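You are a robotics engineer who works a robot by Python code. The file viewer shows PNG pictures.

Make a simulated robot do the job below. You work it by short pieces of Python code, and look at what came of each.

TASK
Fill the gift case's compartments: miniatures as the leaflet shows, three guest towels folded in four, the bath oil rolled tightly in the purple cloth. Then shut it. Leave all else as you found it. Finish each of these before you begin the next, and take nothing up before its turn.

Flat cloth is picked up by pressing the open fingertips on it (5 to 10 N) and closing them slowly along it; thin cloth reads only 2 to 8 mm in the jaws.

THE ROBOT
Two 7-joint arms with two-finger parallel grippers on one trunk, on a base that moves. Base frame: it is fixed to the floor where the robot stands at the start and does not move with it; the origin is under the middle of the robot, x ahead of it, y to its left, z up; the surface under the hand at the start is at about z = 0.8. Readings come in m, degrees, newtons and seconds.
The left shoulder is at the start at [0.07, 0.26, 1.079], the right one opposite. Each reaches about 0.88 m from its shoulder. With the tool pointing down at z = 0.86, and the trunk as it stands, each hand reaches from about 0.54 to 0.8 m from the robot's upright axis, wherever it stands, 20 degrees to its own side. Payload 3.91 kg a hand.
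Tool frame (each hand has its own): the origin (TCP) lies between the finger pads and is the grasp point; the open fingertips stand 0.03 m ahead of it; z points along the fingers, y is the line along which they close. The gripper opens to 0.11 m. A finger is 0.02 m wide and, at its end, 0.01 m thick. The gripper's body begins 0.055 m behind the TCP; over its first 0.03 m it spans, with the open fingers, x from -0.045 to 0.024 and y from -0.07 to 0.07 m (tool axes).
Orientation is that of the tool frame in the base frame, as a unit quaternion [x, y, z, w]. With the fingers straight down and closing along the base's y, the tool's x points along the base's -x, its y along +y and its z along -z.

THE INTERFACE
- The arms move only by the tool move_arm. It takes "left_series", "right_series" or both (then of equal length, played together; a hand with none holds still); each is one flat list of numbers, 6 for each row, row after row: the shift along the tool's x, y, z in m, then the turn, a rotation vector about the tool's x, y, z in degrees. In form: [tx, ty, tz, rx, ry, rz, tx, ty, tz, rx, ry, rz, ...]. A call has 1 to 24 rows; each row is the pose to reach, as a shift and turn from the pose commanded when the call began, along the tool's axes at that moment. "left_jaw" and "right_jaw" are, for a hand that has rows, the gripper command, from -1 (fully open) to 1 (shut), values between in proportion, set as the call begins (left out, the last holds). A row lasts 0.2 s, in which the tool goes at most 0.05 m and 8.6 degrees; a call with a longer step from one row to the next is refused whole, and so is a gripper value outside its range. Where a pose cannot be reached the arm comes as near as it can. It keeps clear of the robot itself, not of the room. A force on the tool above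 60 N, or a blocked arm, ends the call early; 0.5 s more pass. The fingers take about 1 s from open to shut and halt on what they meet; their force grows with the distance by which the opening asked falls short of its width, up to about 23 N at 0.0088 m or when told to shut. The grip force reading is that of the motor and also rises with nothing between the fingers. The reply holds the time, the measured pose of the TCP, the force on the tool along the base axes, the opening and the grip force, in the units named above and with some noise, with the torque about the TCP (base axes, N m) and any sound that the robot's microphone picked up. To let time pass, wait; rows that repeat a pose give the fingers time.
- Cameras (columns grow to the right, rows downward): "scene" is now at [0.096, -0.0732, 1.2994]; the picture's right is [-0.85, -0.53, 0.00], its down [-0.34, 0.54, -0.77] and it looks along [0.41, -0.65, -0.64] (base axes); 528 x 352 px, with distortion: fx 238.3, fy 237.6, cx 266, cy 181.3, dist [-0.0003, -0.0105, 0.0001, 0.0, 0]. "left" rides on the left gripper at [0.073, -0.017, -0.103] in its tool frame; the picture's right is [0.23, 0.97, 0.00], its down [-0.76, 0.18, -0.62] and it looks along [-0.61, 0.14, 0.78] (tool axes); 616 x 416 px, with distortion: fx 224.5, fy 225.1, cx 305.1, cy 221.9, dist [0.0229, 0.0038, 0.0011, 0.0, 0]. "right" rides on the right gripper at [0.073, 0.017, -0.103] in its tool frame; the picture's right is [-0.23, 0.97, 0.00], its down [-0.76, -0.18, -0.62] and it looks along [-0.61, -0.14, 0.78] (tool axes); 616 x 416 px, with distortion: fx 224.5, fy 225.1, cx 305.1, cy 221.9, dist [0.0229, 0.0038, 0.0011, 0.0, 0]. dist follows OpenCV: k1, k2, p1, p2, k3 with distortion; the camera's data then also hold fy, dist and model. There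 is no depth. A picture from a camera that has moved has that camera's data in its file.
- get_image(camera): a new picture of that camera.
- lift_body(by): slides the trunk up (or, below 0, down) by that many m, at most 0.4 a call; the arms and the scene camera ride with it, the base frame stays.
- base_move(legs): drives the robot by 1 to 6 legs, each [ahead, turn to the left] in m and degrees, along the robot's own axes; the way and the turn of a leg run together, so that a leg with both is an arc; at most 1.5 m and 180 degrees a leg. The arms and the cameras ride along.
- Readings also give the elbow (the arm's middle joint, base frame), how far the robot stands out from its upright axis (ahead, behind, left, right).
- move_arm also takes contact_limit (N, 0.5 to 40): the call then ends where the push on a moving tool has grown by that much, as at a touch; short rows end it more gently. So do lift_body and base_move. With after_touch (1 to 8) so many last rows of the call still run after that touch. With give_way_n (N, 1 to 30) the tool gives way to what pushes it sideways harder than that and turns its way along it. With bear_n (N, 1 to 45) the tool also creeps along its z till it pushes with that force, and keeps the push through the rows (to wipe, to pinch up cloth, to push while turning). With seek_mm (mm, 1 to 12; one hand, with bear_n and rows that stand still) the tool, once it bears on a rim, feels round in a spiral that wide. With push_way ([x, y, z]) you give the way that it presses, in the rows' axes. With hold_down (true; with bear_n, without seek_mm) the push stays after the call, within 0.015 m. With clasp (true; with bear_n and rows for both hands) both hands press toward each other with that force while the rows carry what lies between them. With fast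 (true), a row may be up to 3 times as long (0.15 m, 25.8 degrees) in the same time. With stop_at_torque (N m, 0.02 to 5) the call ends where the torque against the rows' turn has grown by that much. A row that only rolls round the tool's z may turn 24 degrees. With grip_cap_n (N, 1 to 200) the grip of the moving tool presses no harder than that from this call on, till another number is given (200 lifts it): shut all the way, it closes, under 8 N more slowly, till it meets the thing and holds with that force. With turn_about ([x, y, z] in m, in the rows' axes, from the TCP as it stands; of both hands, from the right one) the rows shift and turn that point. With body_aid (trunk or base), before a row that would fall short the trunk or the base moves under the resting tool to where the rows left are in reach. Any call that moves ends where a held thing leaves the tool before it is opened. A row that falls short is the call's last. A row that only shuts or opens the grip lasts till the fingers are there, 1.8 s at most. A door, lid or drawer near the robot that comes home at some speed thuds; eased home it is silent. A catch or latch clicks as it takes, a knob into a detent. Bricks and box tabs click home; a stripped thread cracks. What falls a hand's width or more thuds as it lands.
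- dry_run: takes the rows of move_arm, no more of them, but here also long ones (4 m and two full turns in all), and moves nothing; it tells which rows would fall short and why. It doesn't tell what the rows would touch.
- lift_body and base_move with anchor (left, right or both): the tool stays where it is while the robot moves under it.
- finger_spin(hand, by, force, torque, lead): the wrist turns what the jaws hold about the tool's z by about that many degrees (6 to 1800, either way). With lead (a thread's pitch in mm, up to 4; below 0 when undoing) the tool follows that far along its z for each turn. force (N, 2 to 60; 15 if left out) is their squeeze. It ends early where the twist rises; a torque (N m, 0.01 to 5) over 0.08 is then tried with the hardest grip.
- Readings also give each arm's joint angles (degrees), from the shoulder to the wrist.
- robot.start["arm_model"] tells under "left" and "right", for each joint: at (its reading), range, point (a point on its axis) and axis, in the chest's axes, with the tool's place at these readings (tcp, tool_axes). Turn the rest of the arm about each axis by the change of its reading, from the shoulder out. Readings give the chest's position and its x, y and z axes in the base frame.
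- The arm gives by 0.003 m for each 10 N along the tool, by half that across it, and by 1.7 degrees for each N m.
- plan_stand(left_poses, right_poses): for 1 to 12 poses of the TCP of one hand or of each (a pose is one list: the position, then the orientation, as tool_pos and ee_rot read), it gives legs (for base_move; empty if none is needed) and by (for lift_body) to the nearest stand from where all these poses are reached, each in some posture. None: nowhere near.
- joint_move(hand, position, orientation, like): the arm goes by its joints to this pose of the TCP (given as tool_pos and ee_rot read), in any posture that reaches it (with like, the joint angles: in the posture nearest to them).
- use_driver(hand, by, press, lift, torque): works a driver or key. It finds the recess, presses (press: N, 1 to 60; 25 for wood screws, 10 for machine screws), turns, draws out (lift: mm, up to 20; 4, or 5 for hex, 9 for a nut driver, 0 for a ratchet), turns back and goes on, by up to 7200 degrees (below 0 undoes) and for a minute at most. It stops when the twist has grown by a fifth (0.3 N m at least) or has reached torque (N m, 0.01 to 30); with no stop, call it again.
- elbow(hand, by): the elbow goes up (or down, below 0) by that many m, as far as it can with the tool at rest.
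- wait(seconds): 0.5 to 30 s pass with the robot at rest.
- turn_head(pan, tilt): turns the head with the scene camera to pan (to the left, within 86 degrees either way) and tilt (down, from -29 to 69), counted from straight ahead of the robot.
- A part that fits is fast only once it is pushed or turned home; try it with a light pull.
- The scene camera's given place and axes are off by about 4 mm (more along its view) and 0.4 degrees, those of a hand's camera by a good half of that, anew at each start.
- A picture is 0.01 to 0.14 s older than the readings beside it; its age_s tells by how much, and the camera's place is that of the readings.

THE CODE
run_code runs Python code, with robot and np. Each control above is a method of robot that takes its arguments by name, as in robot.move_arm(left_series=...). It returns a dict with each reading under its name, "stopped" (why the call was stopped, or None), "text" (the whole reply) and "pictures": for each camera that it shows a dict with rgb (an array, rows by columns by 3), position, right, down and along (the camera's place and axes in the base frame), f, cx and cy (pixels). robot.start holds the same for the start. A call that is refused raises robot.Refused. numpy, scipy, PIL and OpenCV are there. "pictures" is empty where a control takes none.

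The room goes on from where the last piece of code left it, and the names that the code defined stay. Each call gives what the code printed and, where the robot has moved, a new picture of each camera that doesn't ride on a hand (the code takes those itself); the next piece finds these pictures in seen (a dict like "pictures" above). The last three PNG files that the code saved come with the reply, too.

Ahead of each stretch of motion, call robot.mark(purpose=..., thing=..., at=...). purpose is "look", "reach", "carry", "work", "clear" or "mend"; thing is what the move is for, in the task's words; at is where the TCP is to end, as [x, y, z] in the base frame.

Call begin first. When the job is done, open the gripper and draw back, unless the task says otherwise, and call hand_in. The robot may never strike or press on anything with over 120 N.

Request:
begin()

```text
The code runs in /workdir/runs/start0.
time: 0.0
left_tool_pos: [0.4548, -0.0462, 1.0022]
left_ee_rot: [0.0, 1.0, 0.001, -0.001]
left_contact_force: [0.0, 0.0, 0.0]
left_moment: [0.0, 0.0, 0.0]
left_gripper_width: 0.1099
left_grasp_force: 0.1
left_joint angles: [143.8, -12.7, -130.2, 96.0, -29.5, 46.9, -154.4]
left_elbow: [0.301, 0.154, 1.361]
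right_tool_pos: [0.435, -0.4602, 0.9656]
right_ee_rot: [0.0, 1.0, 0.0, 0.0]
right_contact_force: [0.0, 0.0, 0.0]
right_moment: [0.0, 0.0, 0.0]
right_gripper_width: 0.1099
right_grasp_force: 0.1
right_joint angles: [-24.7, 134.2, 16.6, 113.6, -58.8, 29.6, 138.3]
right_elbow: [0.21, -0.525, 1.312]
trunk travel left (down, up): [-0.589, 0.351]
robot x, y, heading: [0.0015, 0.0034, 0.2]
stands out: [0.51, 0.28, 0.33, 0.61]
chest position: [0.0002, -0.0003, 1.0793]
chest axes: [[1.0, 0.0, -0.0001], [0.0, 1.0, 0.0003], [0.0001, -0.0003, 1.0]]
head pan, tilt: [-57.9, 39.9]
at 0 s; pictures: scene
```

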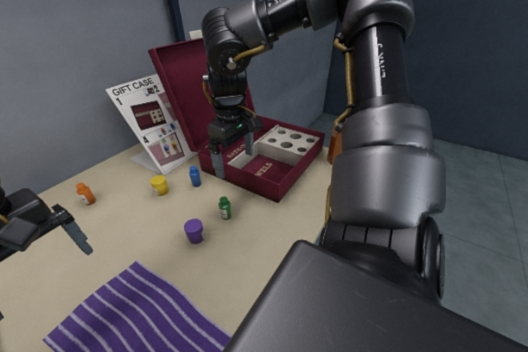

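```python
import numpy as np, cv2, json
from PIL import Image
print({k:(v if k not in('pictures',) else list(v)) for k,v in robot.start.items() if k!='text'})
def save(p,name,scale=2):
    im=Image.fromarray(p['rgb']); im=im.resize((im.width*scale,im.height*scale),Image.LANCZOS); im.save(name)
for c in ['scene','left','right']:
    r=robot.get_image(camera=c)
    p=r['pictures'][c]
    print({k:v for k,v in p.items() if k!='rgb'})
    save(p,c+'.png')
print(r.keys())
```

```text
{'stopped': None, 'time': 0.0, 'left_tool_pos': [0.4548, -0.0462, 1.0022], 'left_ee_rot': [0.0, 1.0, 0.001, -0.001], 'left_contact_force': [0.0, 0.0, 0.0], 'left_moment': [0.0, 0.0, 0.0], 'left_gripper_width': 0.1099, 'left_grasp_force': 0.1, 'left_joint angles': [143.8, -12.7, -130.2, 96.0, -29.5, 46.9, -154.4], 'left_elbow': [0.301, 0.154, 1.361], 'right_tool_pos': [0.435, -0.4602, 0.9656], 'right_ee_rot': [0.0, 1.0, 0.0, 0.0], 'right_contact_force': [0.0, 0.0, 0.0], 'right_moment': [0.0, 0.0, 0.0], 'right_gripper_width': 0.1099, 'right_grasp_force': 0.1, 'right_joint angles': [-24.7, 134.2, 16.6, 113.6, -58.8, 29.6, 138.3], 'right_elbow': [0.21, -0.525, 1.312], 'trunk travel left (down, up)': [-0.589, 0.351], 'robot x, y, heading': [0.0015, 0.0034, 0.2], 'stands out': [0.51, 0.28, 0.33, 0.61], 'chest position': [0.0002, -0.0003, 1.0793], 'chest axes': [[1.0, 0.0, -0.0001], [0.0, 1.0, 0.0003], [0.0001, -0.0003, 1.0]], 'head pan, tilt': [-57.9, 39.9], 'pictures': ['scene', 'right', 'left'], 'arm_model': {'left': {'at': [143.77, -12.67, -130.22, 95.98, -29.51, 46.89, -154.41], 'range': [[-66.0, 170.0], [-23.0, 147.0], [-147.0, 147.0], [2.0, 144.0], [-84.0, 84.0], [-115.0, 115.0], [-172.0, 172.0]], 'point': [[0.0698, 0.1881, 0.0], [0.0698, 0.2604, 0.0], [0.1353, 0.2355, 0.0894], [0.3011, 0.1544,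 0.2819], [0.4037, -0.0215, 0.1662], [0.4547, -0.0459, 0.1132], [0.4546, -0.0458, 0.0582]], 'axis': [[0.0, -1.0, 0.0003], [-0.8068, 0.0001, 0.5909], [-0.5765, 0.2192, -0.7872], [0.6997, 0.63, -0.337], [-0.6173, 0.2956, -0.7291], [0.4318, 0.902, 0.0001], [0.0011, -0.0007, 1.0]], 'slides': [False, False, False, False, False, False, False], 'tcp': [0.4544, -0.0457, -0.0768], 'tool_axes': [[-1.0, -0.0001, 0.0011], [-0.0001, 1.0, 0.0007], [-0.0011, 0.0007, -1.0]]}, 'right': {'at': [-24.67, 134.16, 16.56, 113.6, -58.85, 29.62, 138.34], 'range': [[-66.0, 170.0], [-23.0, 147.0], [-147.0, 147.0], [2.0, 144.0], [-84.0, 84.0], [-115.0, 115.0], [-172.0, 172.0]], 'point': [[0.0698, -0.1875, 0.0001], [0.0698, -0.2599, 0.0001], [0.1028, -0.3413, 0.072], [0.2095, -0.5251, 0.2332], [0.406, -0.4342, 0.1441], [0.4347, -0.4597, 0.0768], [0.4347, -0.4597, 0.0218]], 'axis': [[0.0, -1.0, 0.0003], [-0.9088, 0.0001, 0.4172], [0.2907, -0.7172, 0.6334], [0.0278, 0.668, 0.7436], [0.6493, -0.5777, 0.4947], [0.6648, 0.747, -0.0002], [0.0002, -0.0005, -1.0]], 'slides': [False, False, False, False, False, False, False], 'tcp': [0.4347, -0.4598, -0.1132], 'tool_axes': [[-1.0, 0.0002, -0.0002], [0.0002, 1.0, -0.0005], [0.0002, -0.0005, -1.0]]}}}
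{'position': array([ 0.096 , -0.0732,  1.2994]), 'right': array([-0.8468, -0.5318,  0.    ]), 'down': array([-0.3412,  0.5433, -0.7671]), 'along': array([ 0.408 , -0.6496, -0.6416]), 'f': 238.3, 'cx': 266.0, 'cy': 181.3, 'fy': 237.6, 'dist': array([-0.0003, -0.0105,  0.0001,  0.    ,  0.    ]), 'model': 'radial', 'age_s': 0.04}
{'position': array([ 0.3827, -0.0637,  1.1049]), 'right': array([-0.2274,  0.9738,  0.0012]), 'down': array([0.7624, 0.1773, 0.6224]), 'along': array([ 0.6059,  0.1425, -0.7827]), 'f': 224.5, 'cx': 305.1, 'cy': 221.9, 'fy': 225.1, 'dist': array([0.0229, 0.0038, 0.0011, 0.    , 0.    ]), 'model': 'radial', 'age_s': 0.048}
{'position': array([ 0.3614, -0.4434,  1.0682]), 'right': array([ 2.272e-01,  9.739e-01, -3.000e-04]), 'down': array([ 0.7617, -0.1776,  0.6231]), 'along': array([ 0.6068, -0.1418, -0.7821]), 'f': 224.5, 'cx': 305.1, 'cy': 221.9, 'fy': 225.1, 'dist': array([0.0229, 0.0038, 0.0011, 0.    , 0.    ]), 'model': 'radial', 'age_s': 0.033}
dict_keys(['stopped', 'text', 'taken', 'pictures'])
at 0 s; pictures: scene.png, left.png, right.png
```

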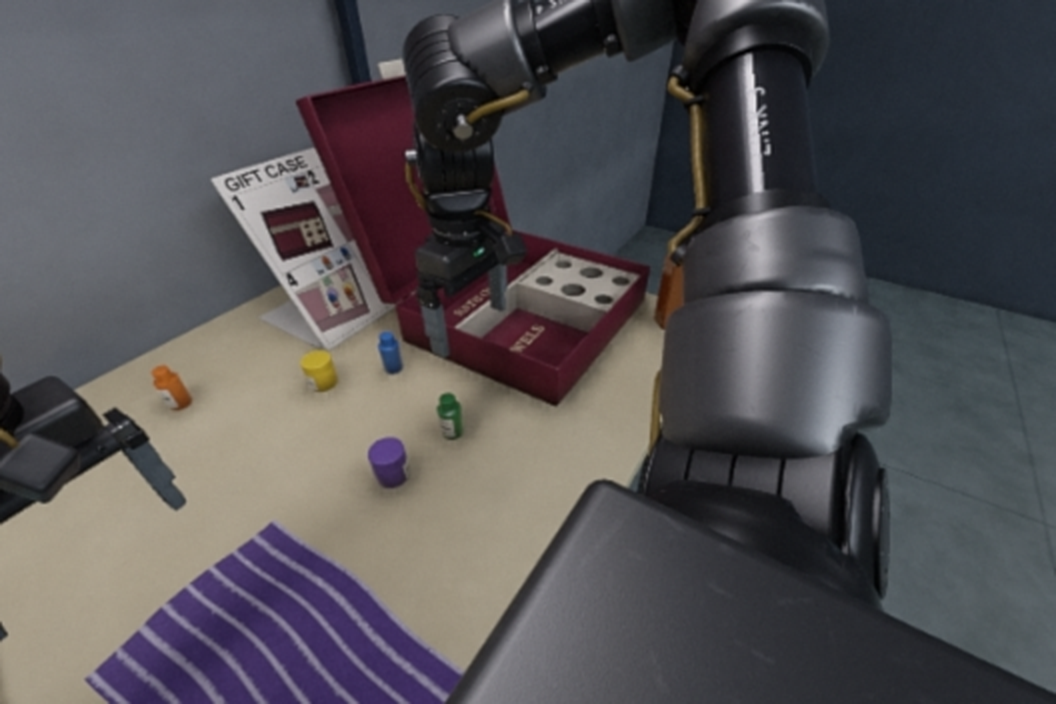

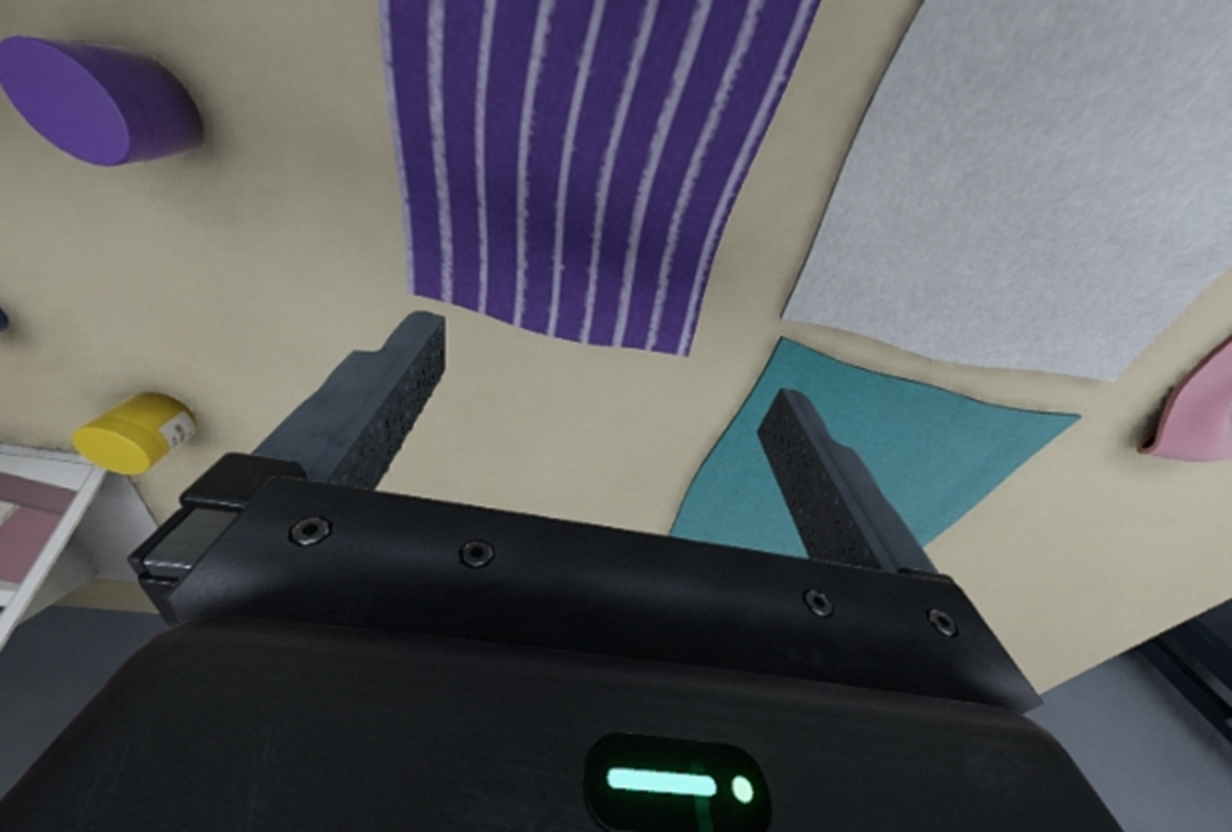

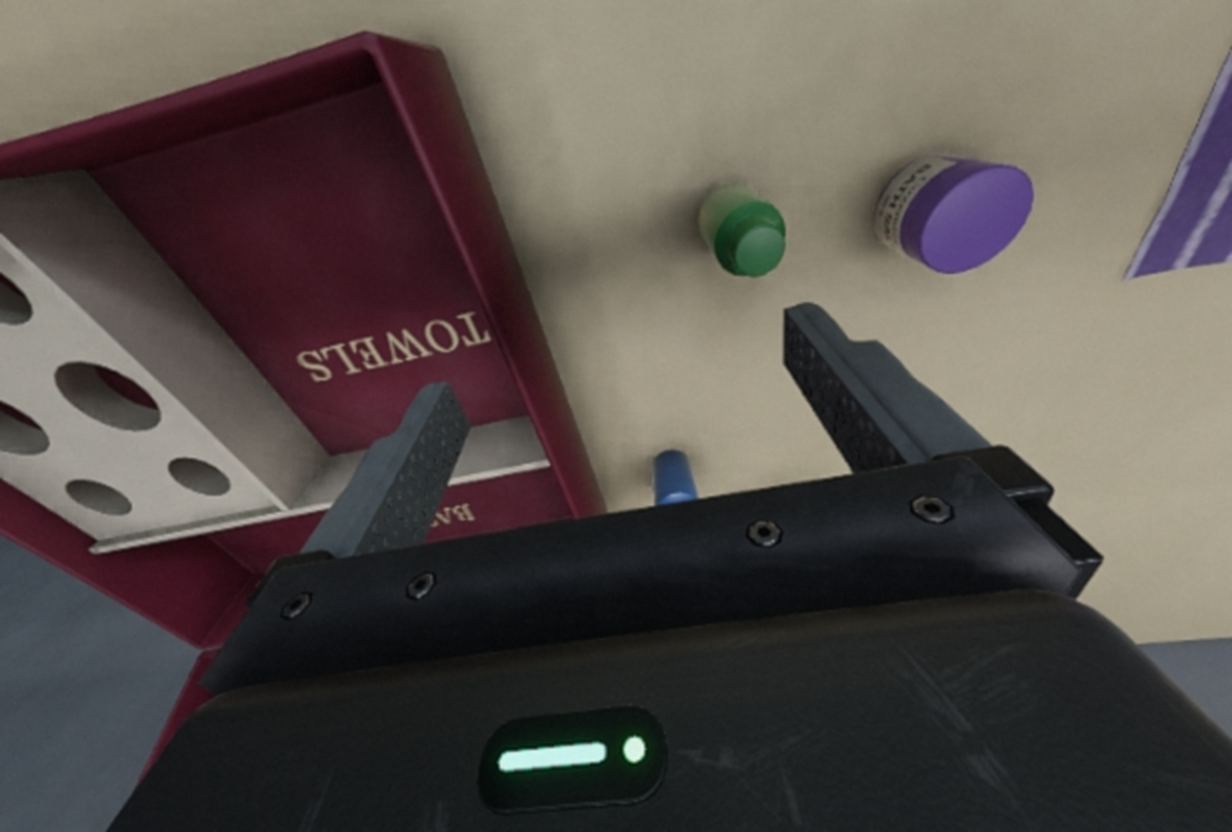

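```python
import pickle
PICS={}
def keep(name,p):
    PICS[name]=p
    pickle.dump(PICS,open('pics.pkl','wb'))
def grab(cam,name=None,n=1):
    acc=[]
    for i in range(n):
        p=robot.get_image(camera=cam)['pictures'][cam]
        acc.append(p['rgb'].astype(np.float32))
    p=dict(p); p['rgb']=np.clip(np.mean(acc,0)+.5,0,255).astype(np.uint8)
    if name: keep(name,p)
    return p
def crop(p,box,name,scale=6):
    im=Image.fromarray(p['rgb']).crop(box); im=im.resize((im.width*scale,im.height*scale),Image.BICUBIC); im.save(name)
s0=grab('scene','s0',6); l0=grab('left','l0',4); r0=grab('right','r0',4)
crop(s0,(95,60,215,190),'leaf.png',8)
robot.mark(purpose='look',thing='table with towels and cloth',at=[0.4548,-0.0462,1.0022])
r=robot.turn_head(pan=0,tilt=42)
s1=grab('scene','s1',4); save(s1,'s1.png')
r=robot.turn_head(pan=45,tilt=42)
s2=grab('scene','s2',4); save(s2,'s2.png')
print(r['text'])
```

```text
time: 3.2
left_tool_pos: [0.4548, -0.0462, 1.0022]
left_ee_rot: [0.0, 1.0, 0.001, -0.001]
left_contact_force: [0.0, 0.0, -0.1]
left_moment: [0.0, 0.0, 0.0]
left_gripper_width: 0.1099
left_grasp_force: 0.0
left_joint angles: [143.8, -12.7, -130.2, 96.0, -29.5, 46.9, -154.4]
left_elbow: [0.301, 0.154, 1.361]
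right_tool_pos: [0.435, -0.4602, 0.9656]
right_ee_rot: [0.0, 1.0, 0.0, 0.0]
right_contact_force: [0.0, 0.2, -0.1]
right_moment: [-0.02, 0.01, 0.0]
right_gripper_width: 0.1099
right_grasp_force: 0.1
right_joint angles: [-24.7, 134.2, 16.6, 113.6, -58.8, 29.6, 138.3]
right_elbow: [0.21, -0.525, 1.312]
trunk travel left (down, up): [-0.589, 0.351]
robot x, y, heading: [0.0015, 0.0034, 0.2]
stands out: [0.51, 0.28, 0.33, 0.61]
chest position: [0.0002, -0.0003, 1.0793]
chest axes: [[1.0, 0.0, -0.0001], [0.0, 1.0, 0.0002], [0.0001, -0.0002, 1.0]]
head pan, tilt: [44.9, 41.9]
at 3 s; pictures: scene, leaf.png, s1.png, s2.png
```

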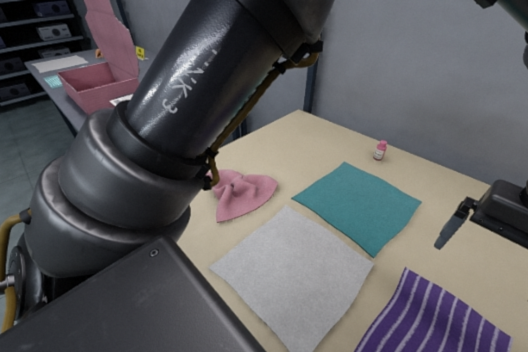

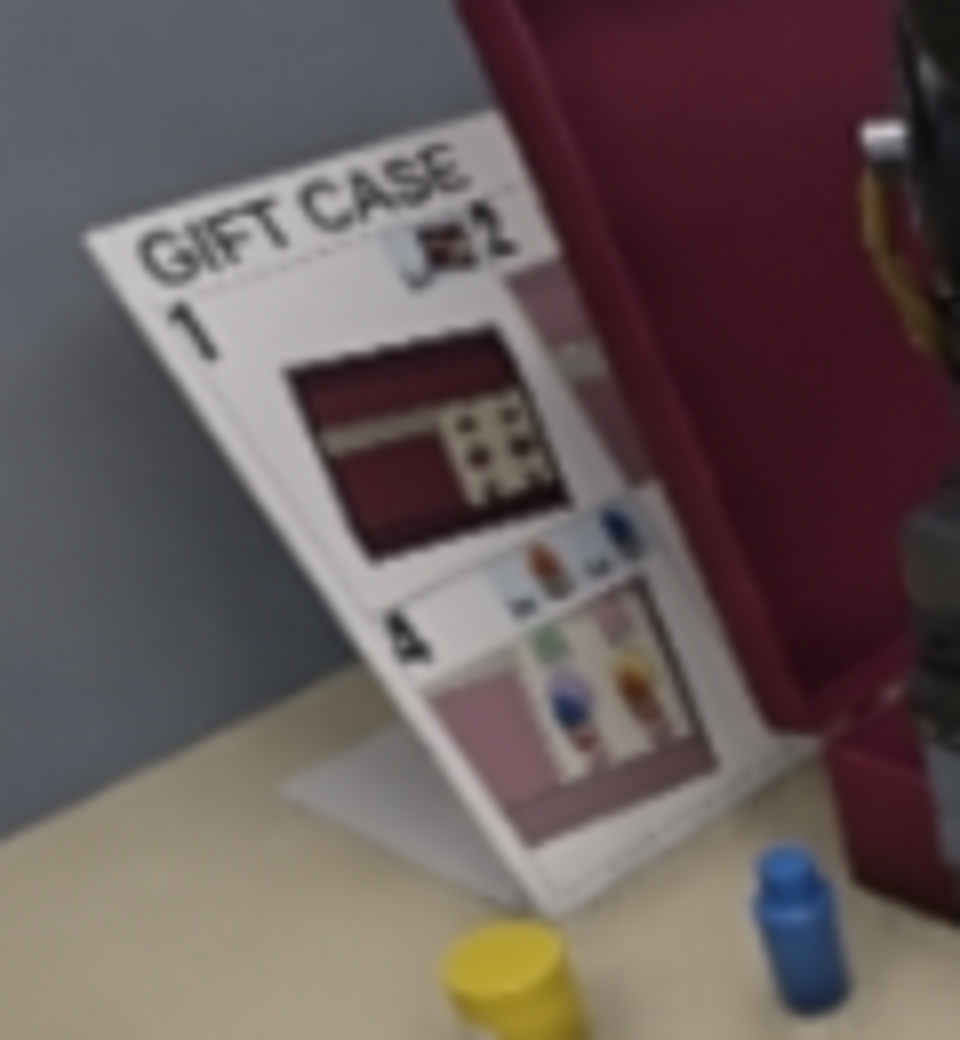

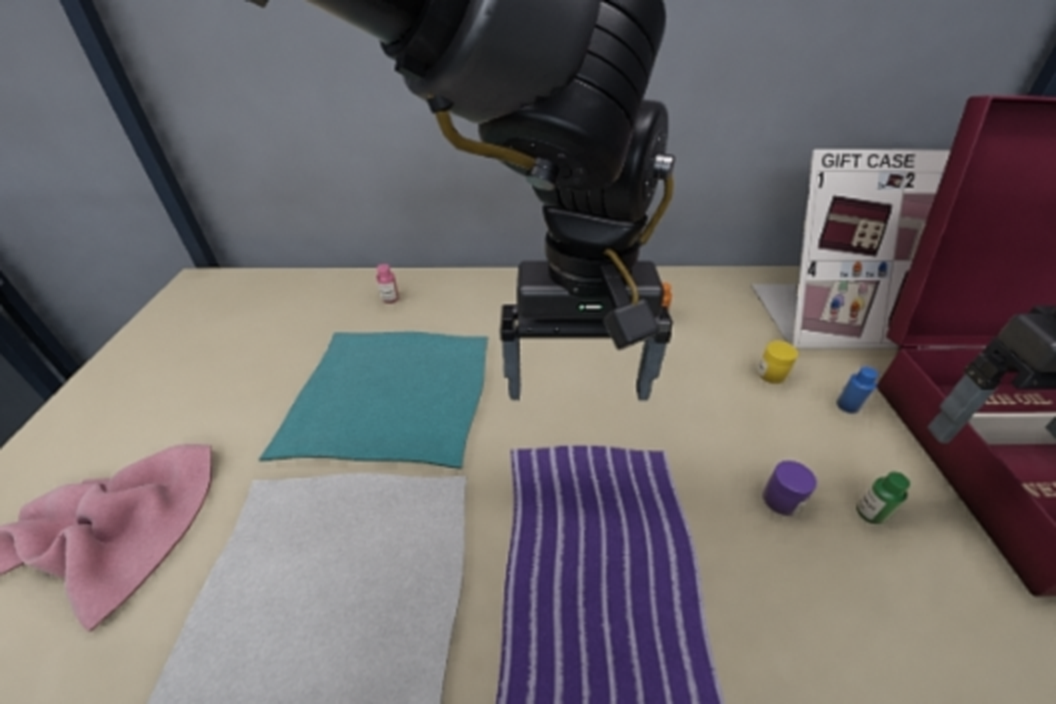

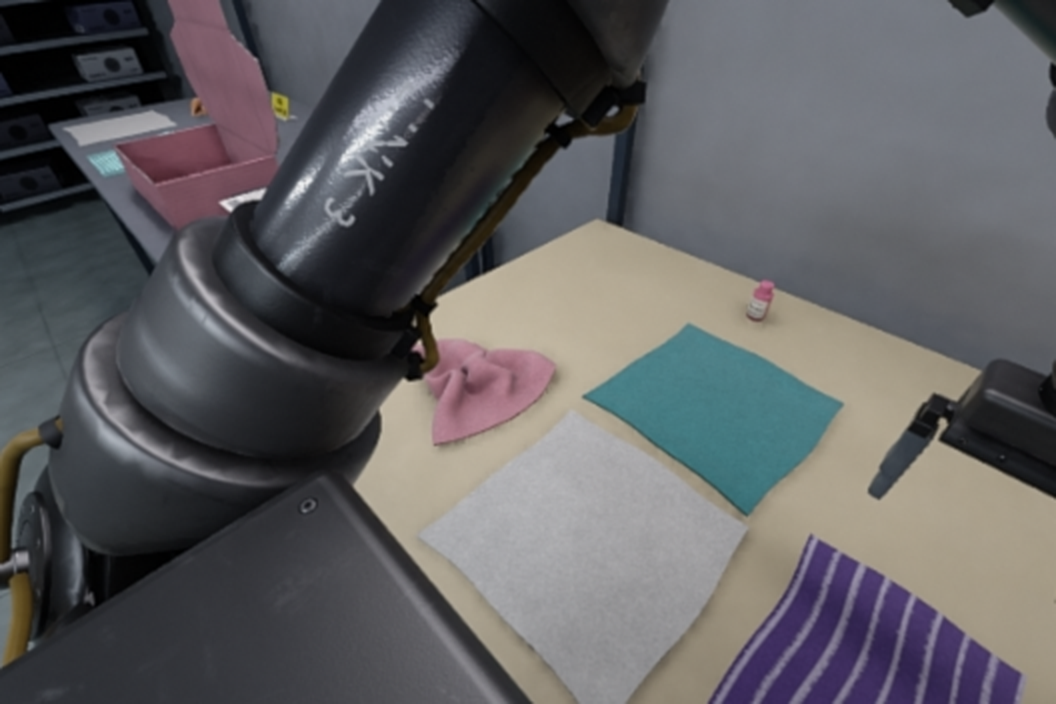

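```python
from scipy.spatial.transform import Rotation as Rot
def Kof(p): return np.array([[p['f'],0,p['cx']],[0,p.get('fy',p['f']),p['cy']],[0,0,1.]])
def Rof(p):
    R=np.array([p['right'],p['down'],p['along']],float); U,_,Vt=np.linalg.svd(R); return U@Vt
def ray(p,uv):
    uv=np.array(uv,float).reshape(-1,1,2)
    n=cv2.undistortPoints(uv,Kof(p),np.array(p['dist'],float)).reshape(-1,2)
    d=np.c_[n,np.ones(len(n))]@Rof(p)
    return d/np.linalg.norm(d,axis=1,keepdims=True)
def hit(p,uv,z=0.8):
    d=ray(p,uv); o=np.array(p['position'])
    t=(z-o[2])/d[:,2]
    r=o+d*t[:,None]
    return r[0] if len(r)==1 else r
def proj(p,P):
    P=np.array(P,float).reshape(-1,3)
    c=(P-np.array(p['position']))@Rof(p).T
    x=c[:,0]/c[:,2]; y=c[:,1]/c[:,2]
    k1,k2,p1,p2,k3=p['dist']; r2=x*x+y*y
    f=1+k1*r2+k2*r2*r2+k3*r2**3
    xd=x*f+2*p1*x*y+p2*(r2+2*x*x); yd=y*f+p1*(r2+2*y*y)+2*p2*x*y
    uv=np.c_[p['f']*xd+p['cx'],p.get('fy',p['f'])*yd+p['cy']]
    uv[(c[:,2]<=0.01)|(r2>4.5)]=-1e4
    return uv
def tri(obs):
    A=np.zeros((3,3)); b=np.zeros(3); L=[]
    for p,uv in obs:
        d=ray(p,uv)[0]; o=np.array(p['position']); M=np.eye(3)-np.outer(d,d); A+=M; b+=M@o; L.append((M,o))
    X=np.linalg.solve(A,b)
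    return X,[round(float(np.linalg.norm(M@(X-o))),4) for M,o in L]
def ortho(p,xr,yr,z=0.8,res=0.001,name=None,grid=0.05,pts=None):
    # image up = +x, image left = +y
    xs=np.arange(xr[1],xr[0],-res); ys=np.arange(yr[1],yr[0],-res)
    X,Y=np.meshgrid(xs,ys,indexing='ij')
    uv=proj(p,np.c_[X.ravel(),Y.ravel(),np.full(X.size,z)]).astype(np.float32)
    im=cv2.remap(p['rgb'],uv[:,0].reshape(X.shape),uv[:,1].reshape(X.shape),cv2.INTER_CUBIC)
    raw=im.copy()
    if grid:
        ov=im.copy()
        for x in np.arange(np.ceil(xr[0]/grid)*grid,xr[1],grid):
            r=int(round((xr[1]-x)/res)); cv2.line(ov,(0,r),(im.shape[1],r),(255,255,0),1)
        for y in np.arange(np.ceil(yr[0]/grid)*grid,yr[1],grid):
            c=int(round((yr[1]-y)/res)); cv2.line(ov,(c,0),(c,im.shape[0]),(255,255,0),1)
        im=cv2.addWeighted(ov,0.3,im,0.7,0)
        for x in np.arange(np.ceil(xr[0]/grid)*grid,xr[1],grid):
            r=int(round((xr[1]-x)/res)); cv2.putText(im,'%.2f'%x,(2,r-2),0,0.4,(255,0,0),1)
        for y in np.arange(np.ceil(yr[0]/grid)*grid,yr[1],grid):
            c=int(round((yr[1]-y)/res)); cv2.putText(im,'%.2f'%y,(c+2,12),0,0.4,(255,0,0),1)
    if pts is not None:
        for q in pts:
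            cv2.drawMarker(im,(int(round((yr[1]-q[1])/res)),int(round((xr[1]-q[0])/res))),(0,255,0),cv2.MARKER_CROSS,10,1)
    if name: Image.fromarray(im).save(name)
    return raw if not name else im
np.set_printoptions(precision=4,suppress=True,linewidth=150)
# table height from the purple cloth's far right corner
print(tri([(s0,(274/2-.25,522/2-.25)),(s1,(664/2-.25,452/2-.25)),(s2,(1024/2-.25,675/2-.25)),(l0,(412/2-.25,293/2-.25)),(r0,(1125/2-.25,278/2-.25))]))
print(tri([(s1,(511/2-.25,450/2-.25)),(s2,(811/2-.25,535/2-.25)),(l0,(689/2-.25,356/2-.25))]))
ortho(s1,(0.15,1.0),(-0.7,0.8),name='o1.png',res=0.001)
ortho(s0,(0.1,0.95),(-1.0,0.1),name='o0.png',res=0.001)
ortho(s2,(0.1,0.95),(-0.2,0.9),name='o2.png',res=0.001)
```

```text
(array([ 0.5211, -0.1726,  0.7941]), [0.0014, 0.0012, 0.0011, 0.003, 0.0009])
(array([0.5223, 0.0284, 0.7962]), [0.0011, 0.0022, 0.0033])
at 3 s; pictures: o1.png, o0.png, o2.png
```

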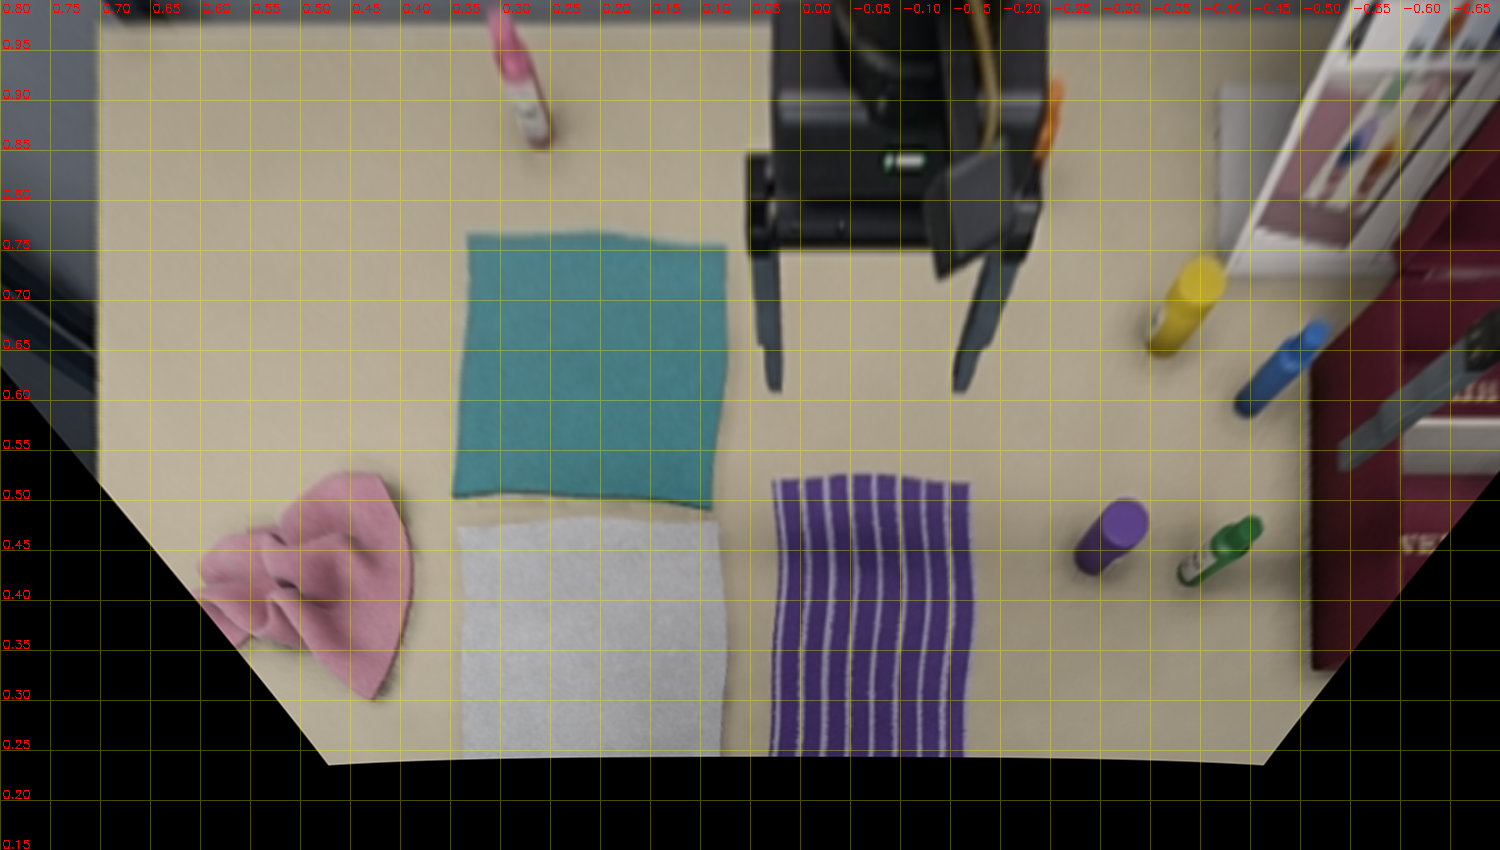

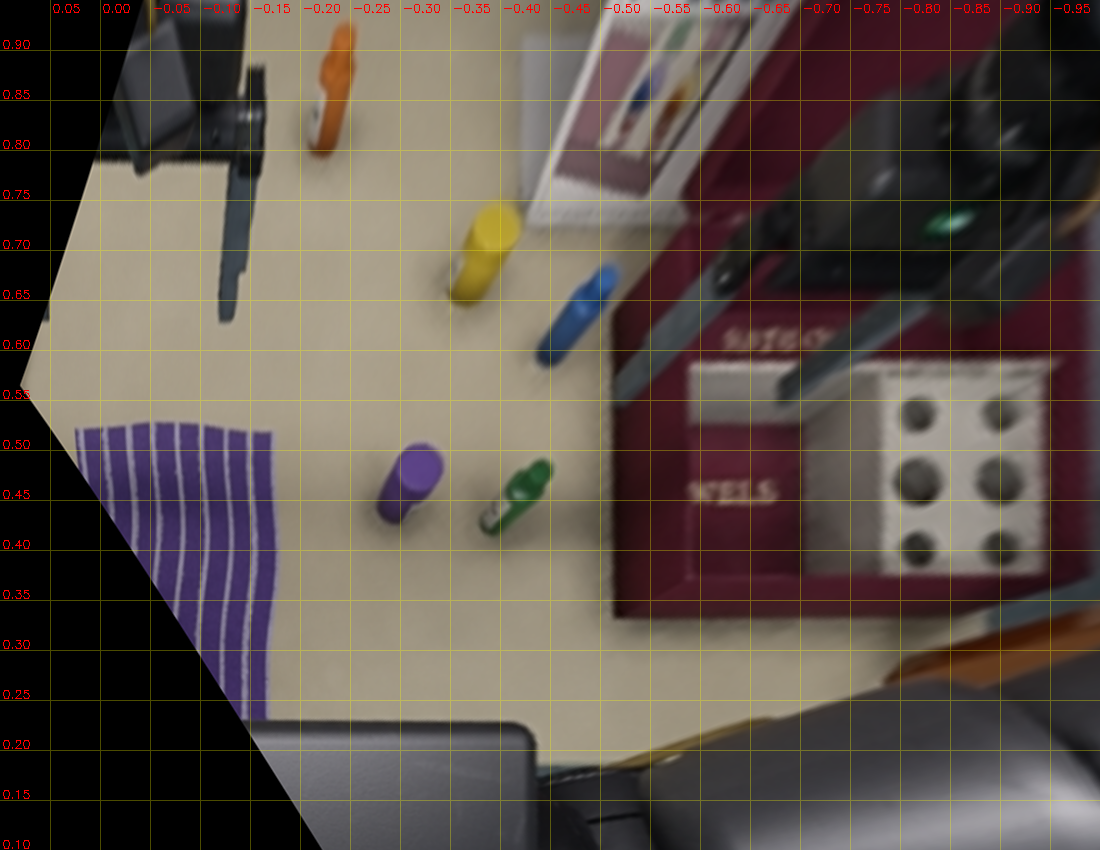

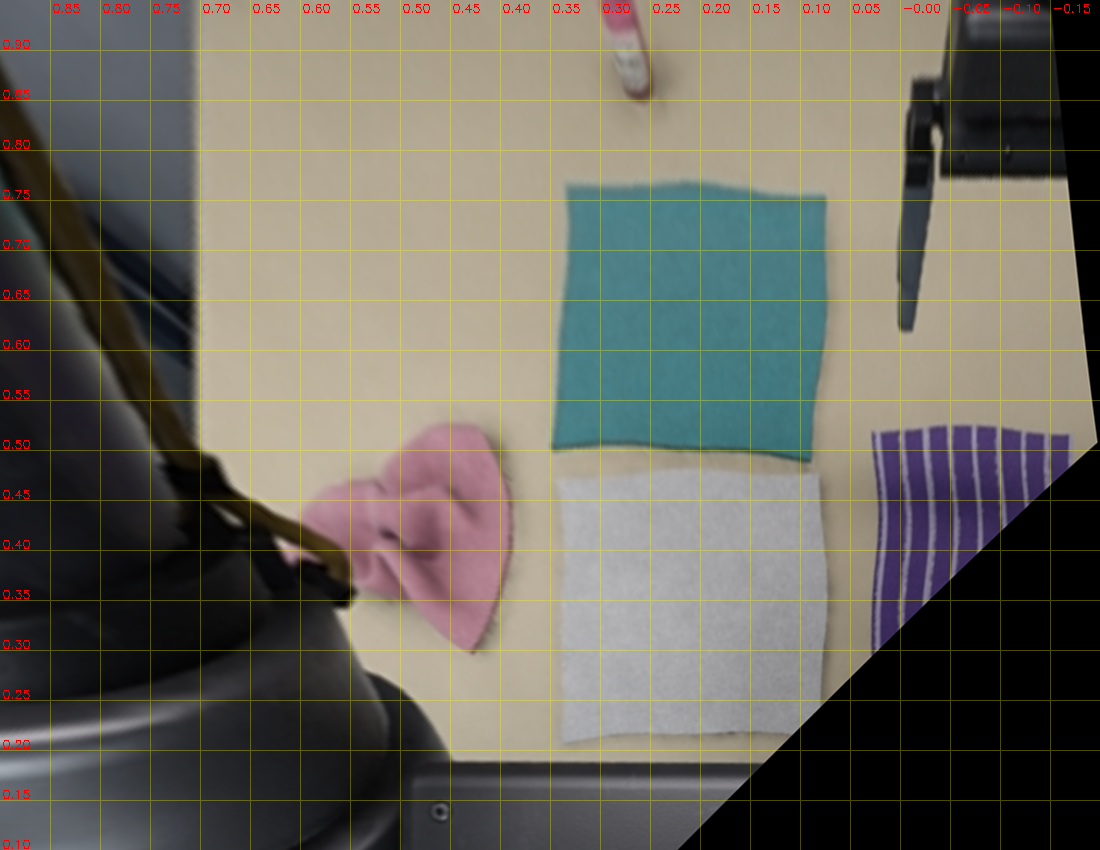

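```python
def hitplane(p,uv,n,d0):
    d=ray(p,uv); o=np.array(p['position']); n=np.array(n,float)
    t=(d0-o@n)/(d@n); r=o+d*t[:,None]
    return r[0] if len(r)==1 else r
h=lambda u,v:(u/2-.25,v/2-.25)
ZT=0.795
print('leaflet BL',hit(s0,h(329,349),ZT),hit(s1,h(794,346),ZT))
y0=hit(s1,h(794,346),ZT)[1]
print('leaflet TL',hitplane(s0,h(211,179),[0,1,0],y0),hitplane(s1,h(812,149),[0,1,0],y0))
print('case FL bottom',hit(s0,h(556,405),ZT),hit(s1,h(1033,594),ZT),hit(r0,h(443,52),ZT))
print('case FL top',tri([(s0,h(560,378)),(r0,h(367,33))]))
print('lid TL',hitplane(s0,h(297,101),[0,1,0],-0.516),hitplane(s1,h(968,97),[0,1,0],-0.516))
print('lid BL',hitplane(s0,h(383,300),[0,1,0],-0.516),hitplane(s1,h(886,338),[0,1,0],-0.516))
print('holes')
for a,b in [((545,282),(198,476)),((573,290),(107,396)),((563,264),(98,497))]:
    print(tri([(s0,h(*a)),(r0,h(*b))]))
crop(s0,(180,100,350,215),'a.png',7)
crop(s1,(385,65,490,185),'b.png',9)
crop(r0,(0,0,320,340),'c.png',3)
```

```text
leaflet BL [ 0.7317 -0.4307  0.795 ] [ 0.7347 -0.4299  0.795 ]
leaflet TL [ 0.8898 -0.4299  1.055 ] [ 0.8973 -0.4299  1.0543]
case FL bottom [ 0.3351 -0.5198  0.795 ] [ 0.3338 -0.5187  0.795 ] [ 0.3349 -0.5154  0.795 ]
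case FL top (array([ 0.3311, -0.5238,  0.8489]), [0.0016, 0.0016])
lid TL [ 0.7517 -0.516   1.1595] [ 0.7586 -0.516   1.1601]
lid BL [ 0.6697 -0.516   0.8687] [ 0.6741 -0.516   0.8609]
holes
(array([ 0.5129, -0.7851,  0.8208]), [0.0018, 0.0018])
(array([ 0.4357, -0.7552,  0.8426]), [0.0016, 0.0016])
(array([ 0.4992, -0.8296,  0.8441]), [0.0015, 0.0015])
at 3 s; pictures: a.png, b.png, c.png
```

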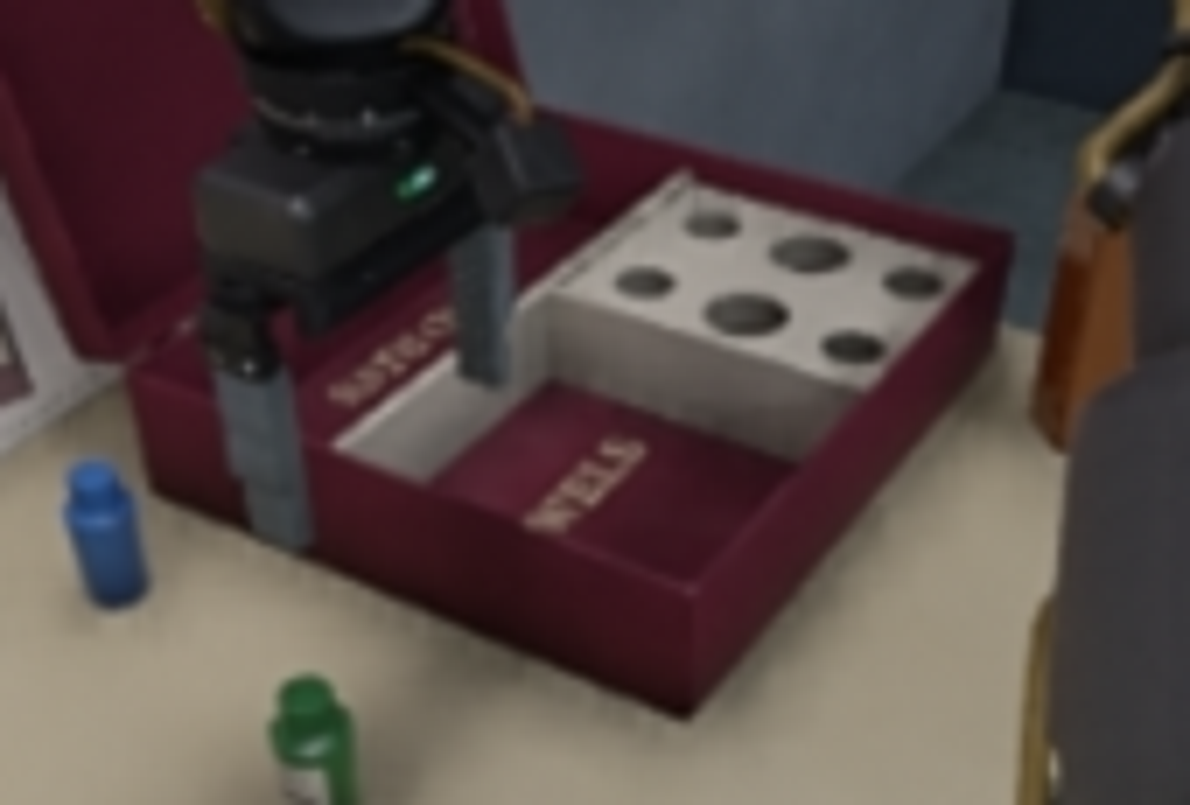

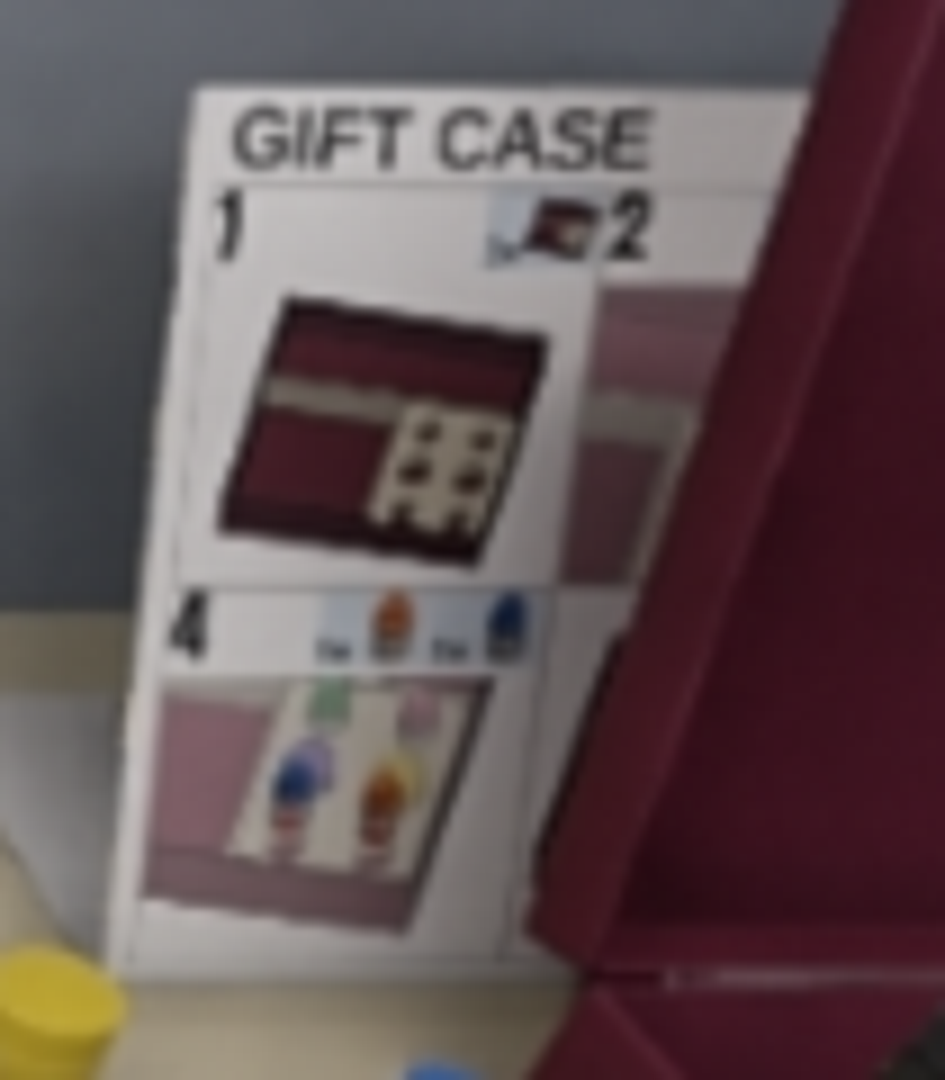

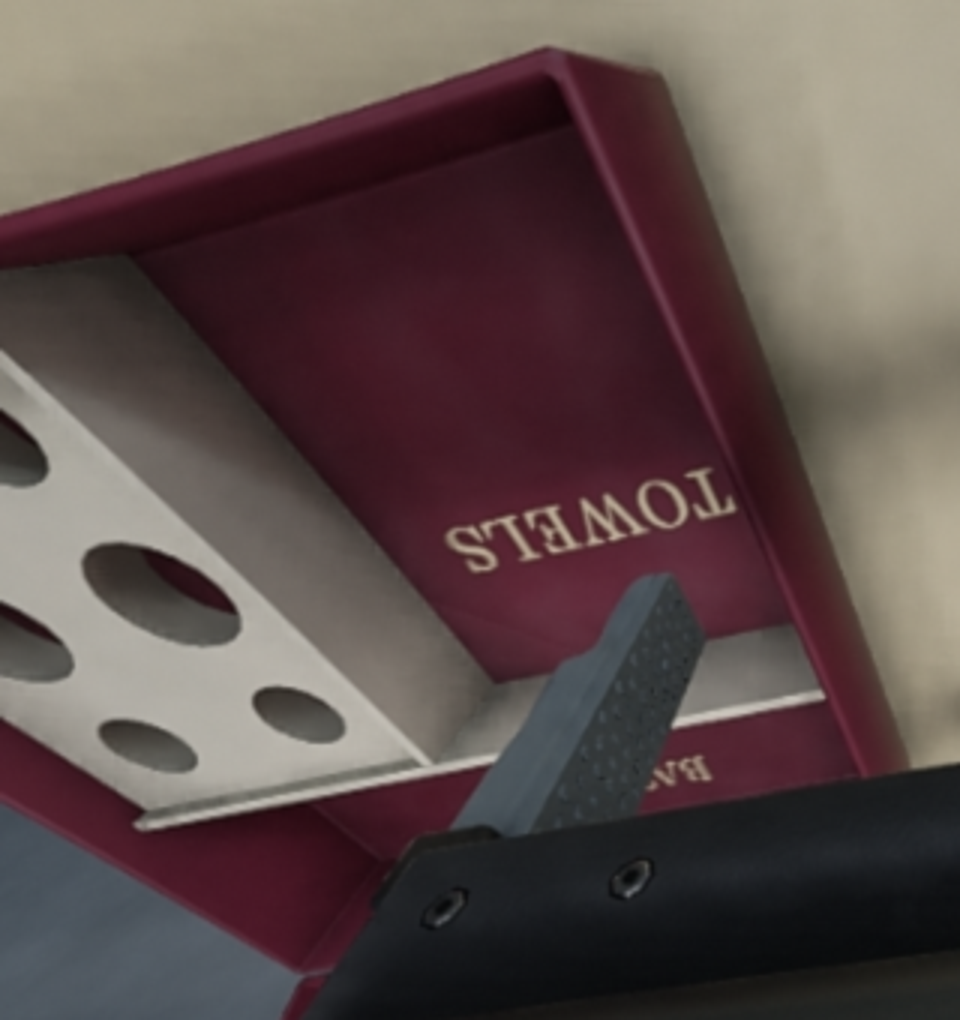

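```python
import time
print(tri([(s0,(180+643/7-.5,100+282/7-.5)),(r0,(299/3-.5,715/3-.5))]))
print(tri([(s0,(180+746/7-.5,100+314/7-.5)),(r0,(162/3-.5,594/3-.5))]))
print(tri([(s0,(180+712/7-.5,100+224/7-.5)),(r0,(148/3-.5,746/3-.5))]))
for n,a in dict(BL=(643,282),BR=(712,224),ML=(746,314),MR=(809,254),FL=(853,348),FR=(913,283)).items():
    print(n,hit(s0,(180+a[0]/7-.5,100+a[1]/7-.5),0.842))
crop(r0,(330,60,540,270),'a.png',5)
crop(s0,(140,155,250,255),'b.png',10)
crop(s1,(370,160,465,270),'c.png',9)
```

```text
(array([ 0.4996, -0.7549,  0.8431]), [0.001, 0.001])
(array([ 0.4342, -0.75  ,  0.8467]), [0.001, 0.001])
(array([ 0.4986, -0.8281,  0.8455]), [0.001, 0.001])
BL [ 0.5003 -0.755   0.842 ]
BR [ 0.5007 -0.8319  0.842 ]
ML [ 0.4373 -0.7553  0.842 ]
MR [ 0.4382 -0.8302  0.842 ]
FL [ 0.3752 -0.755   0.842 ]
FR [ 0.3763 -0.8316  0.842 ]
at 3 s; pictures: a.png, b.png, c.png
```

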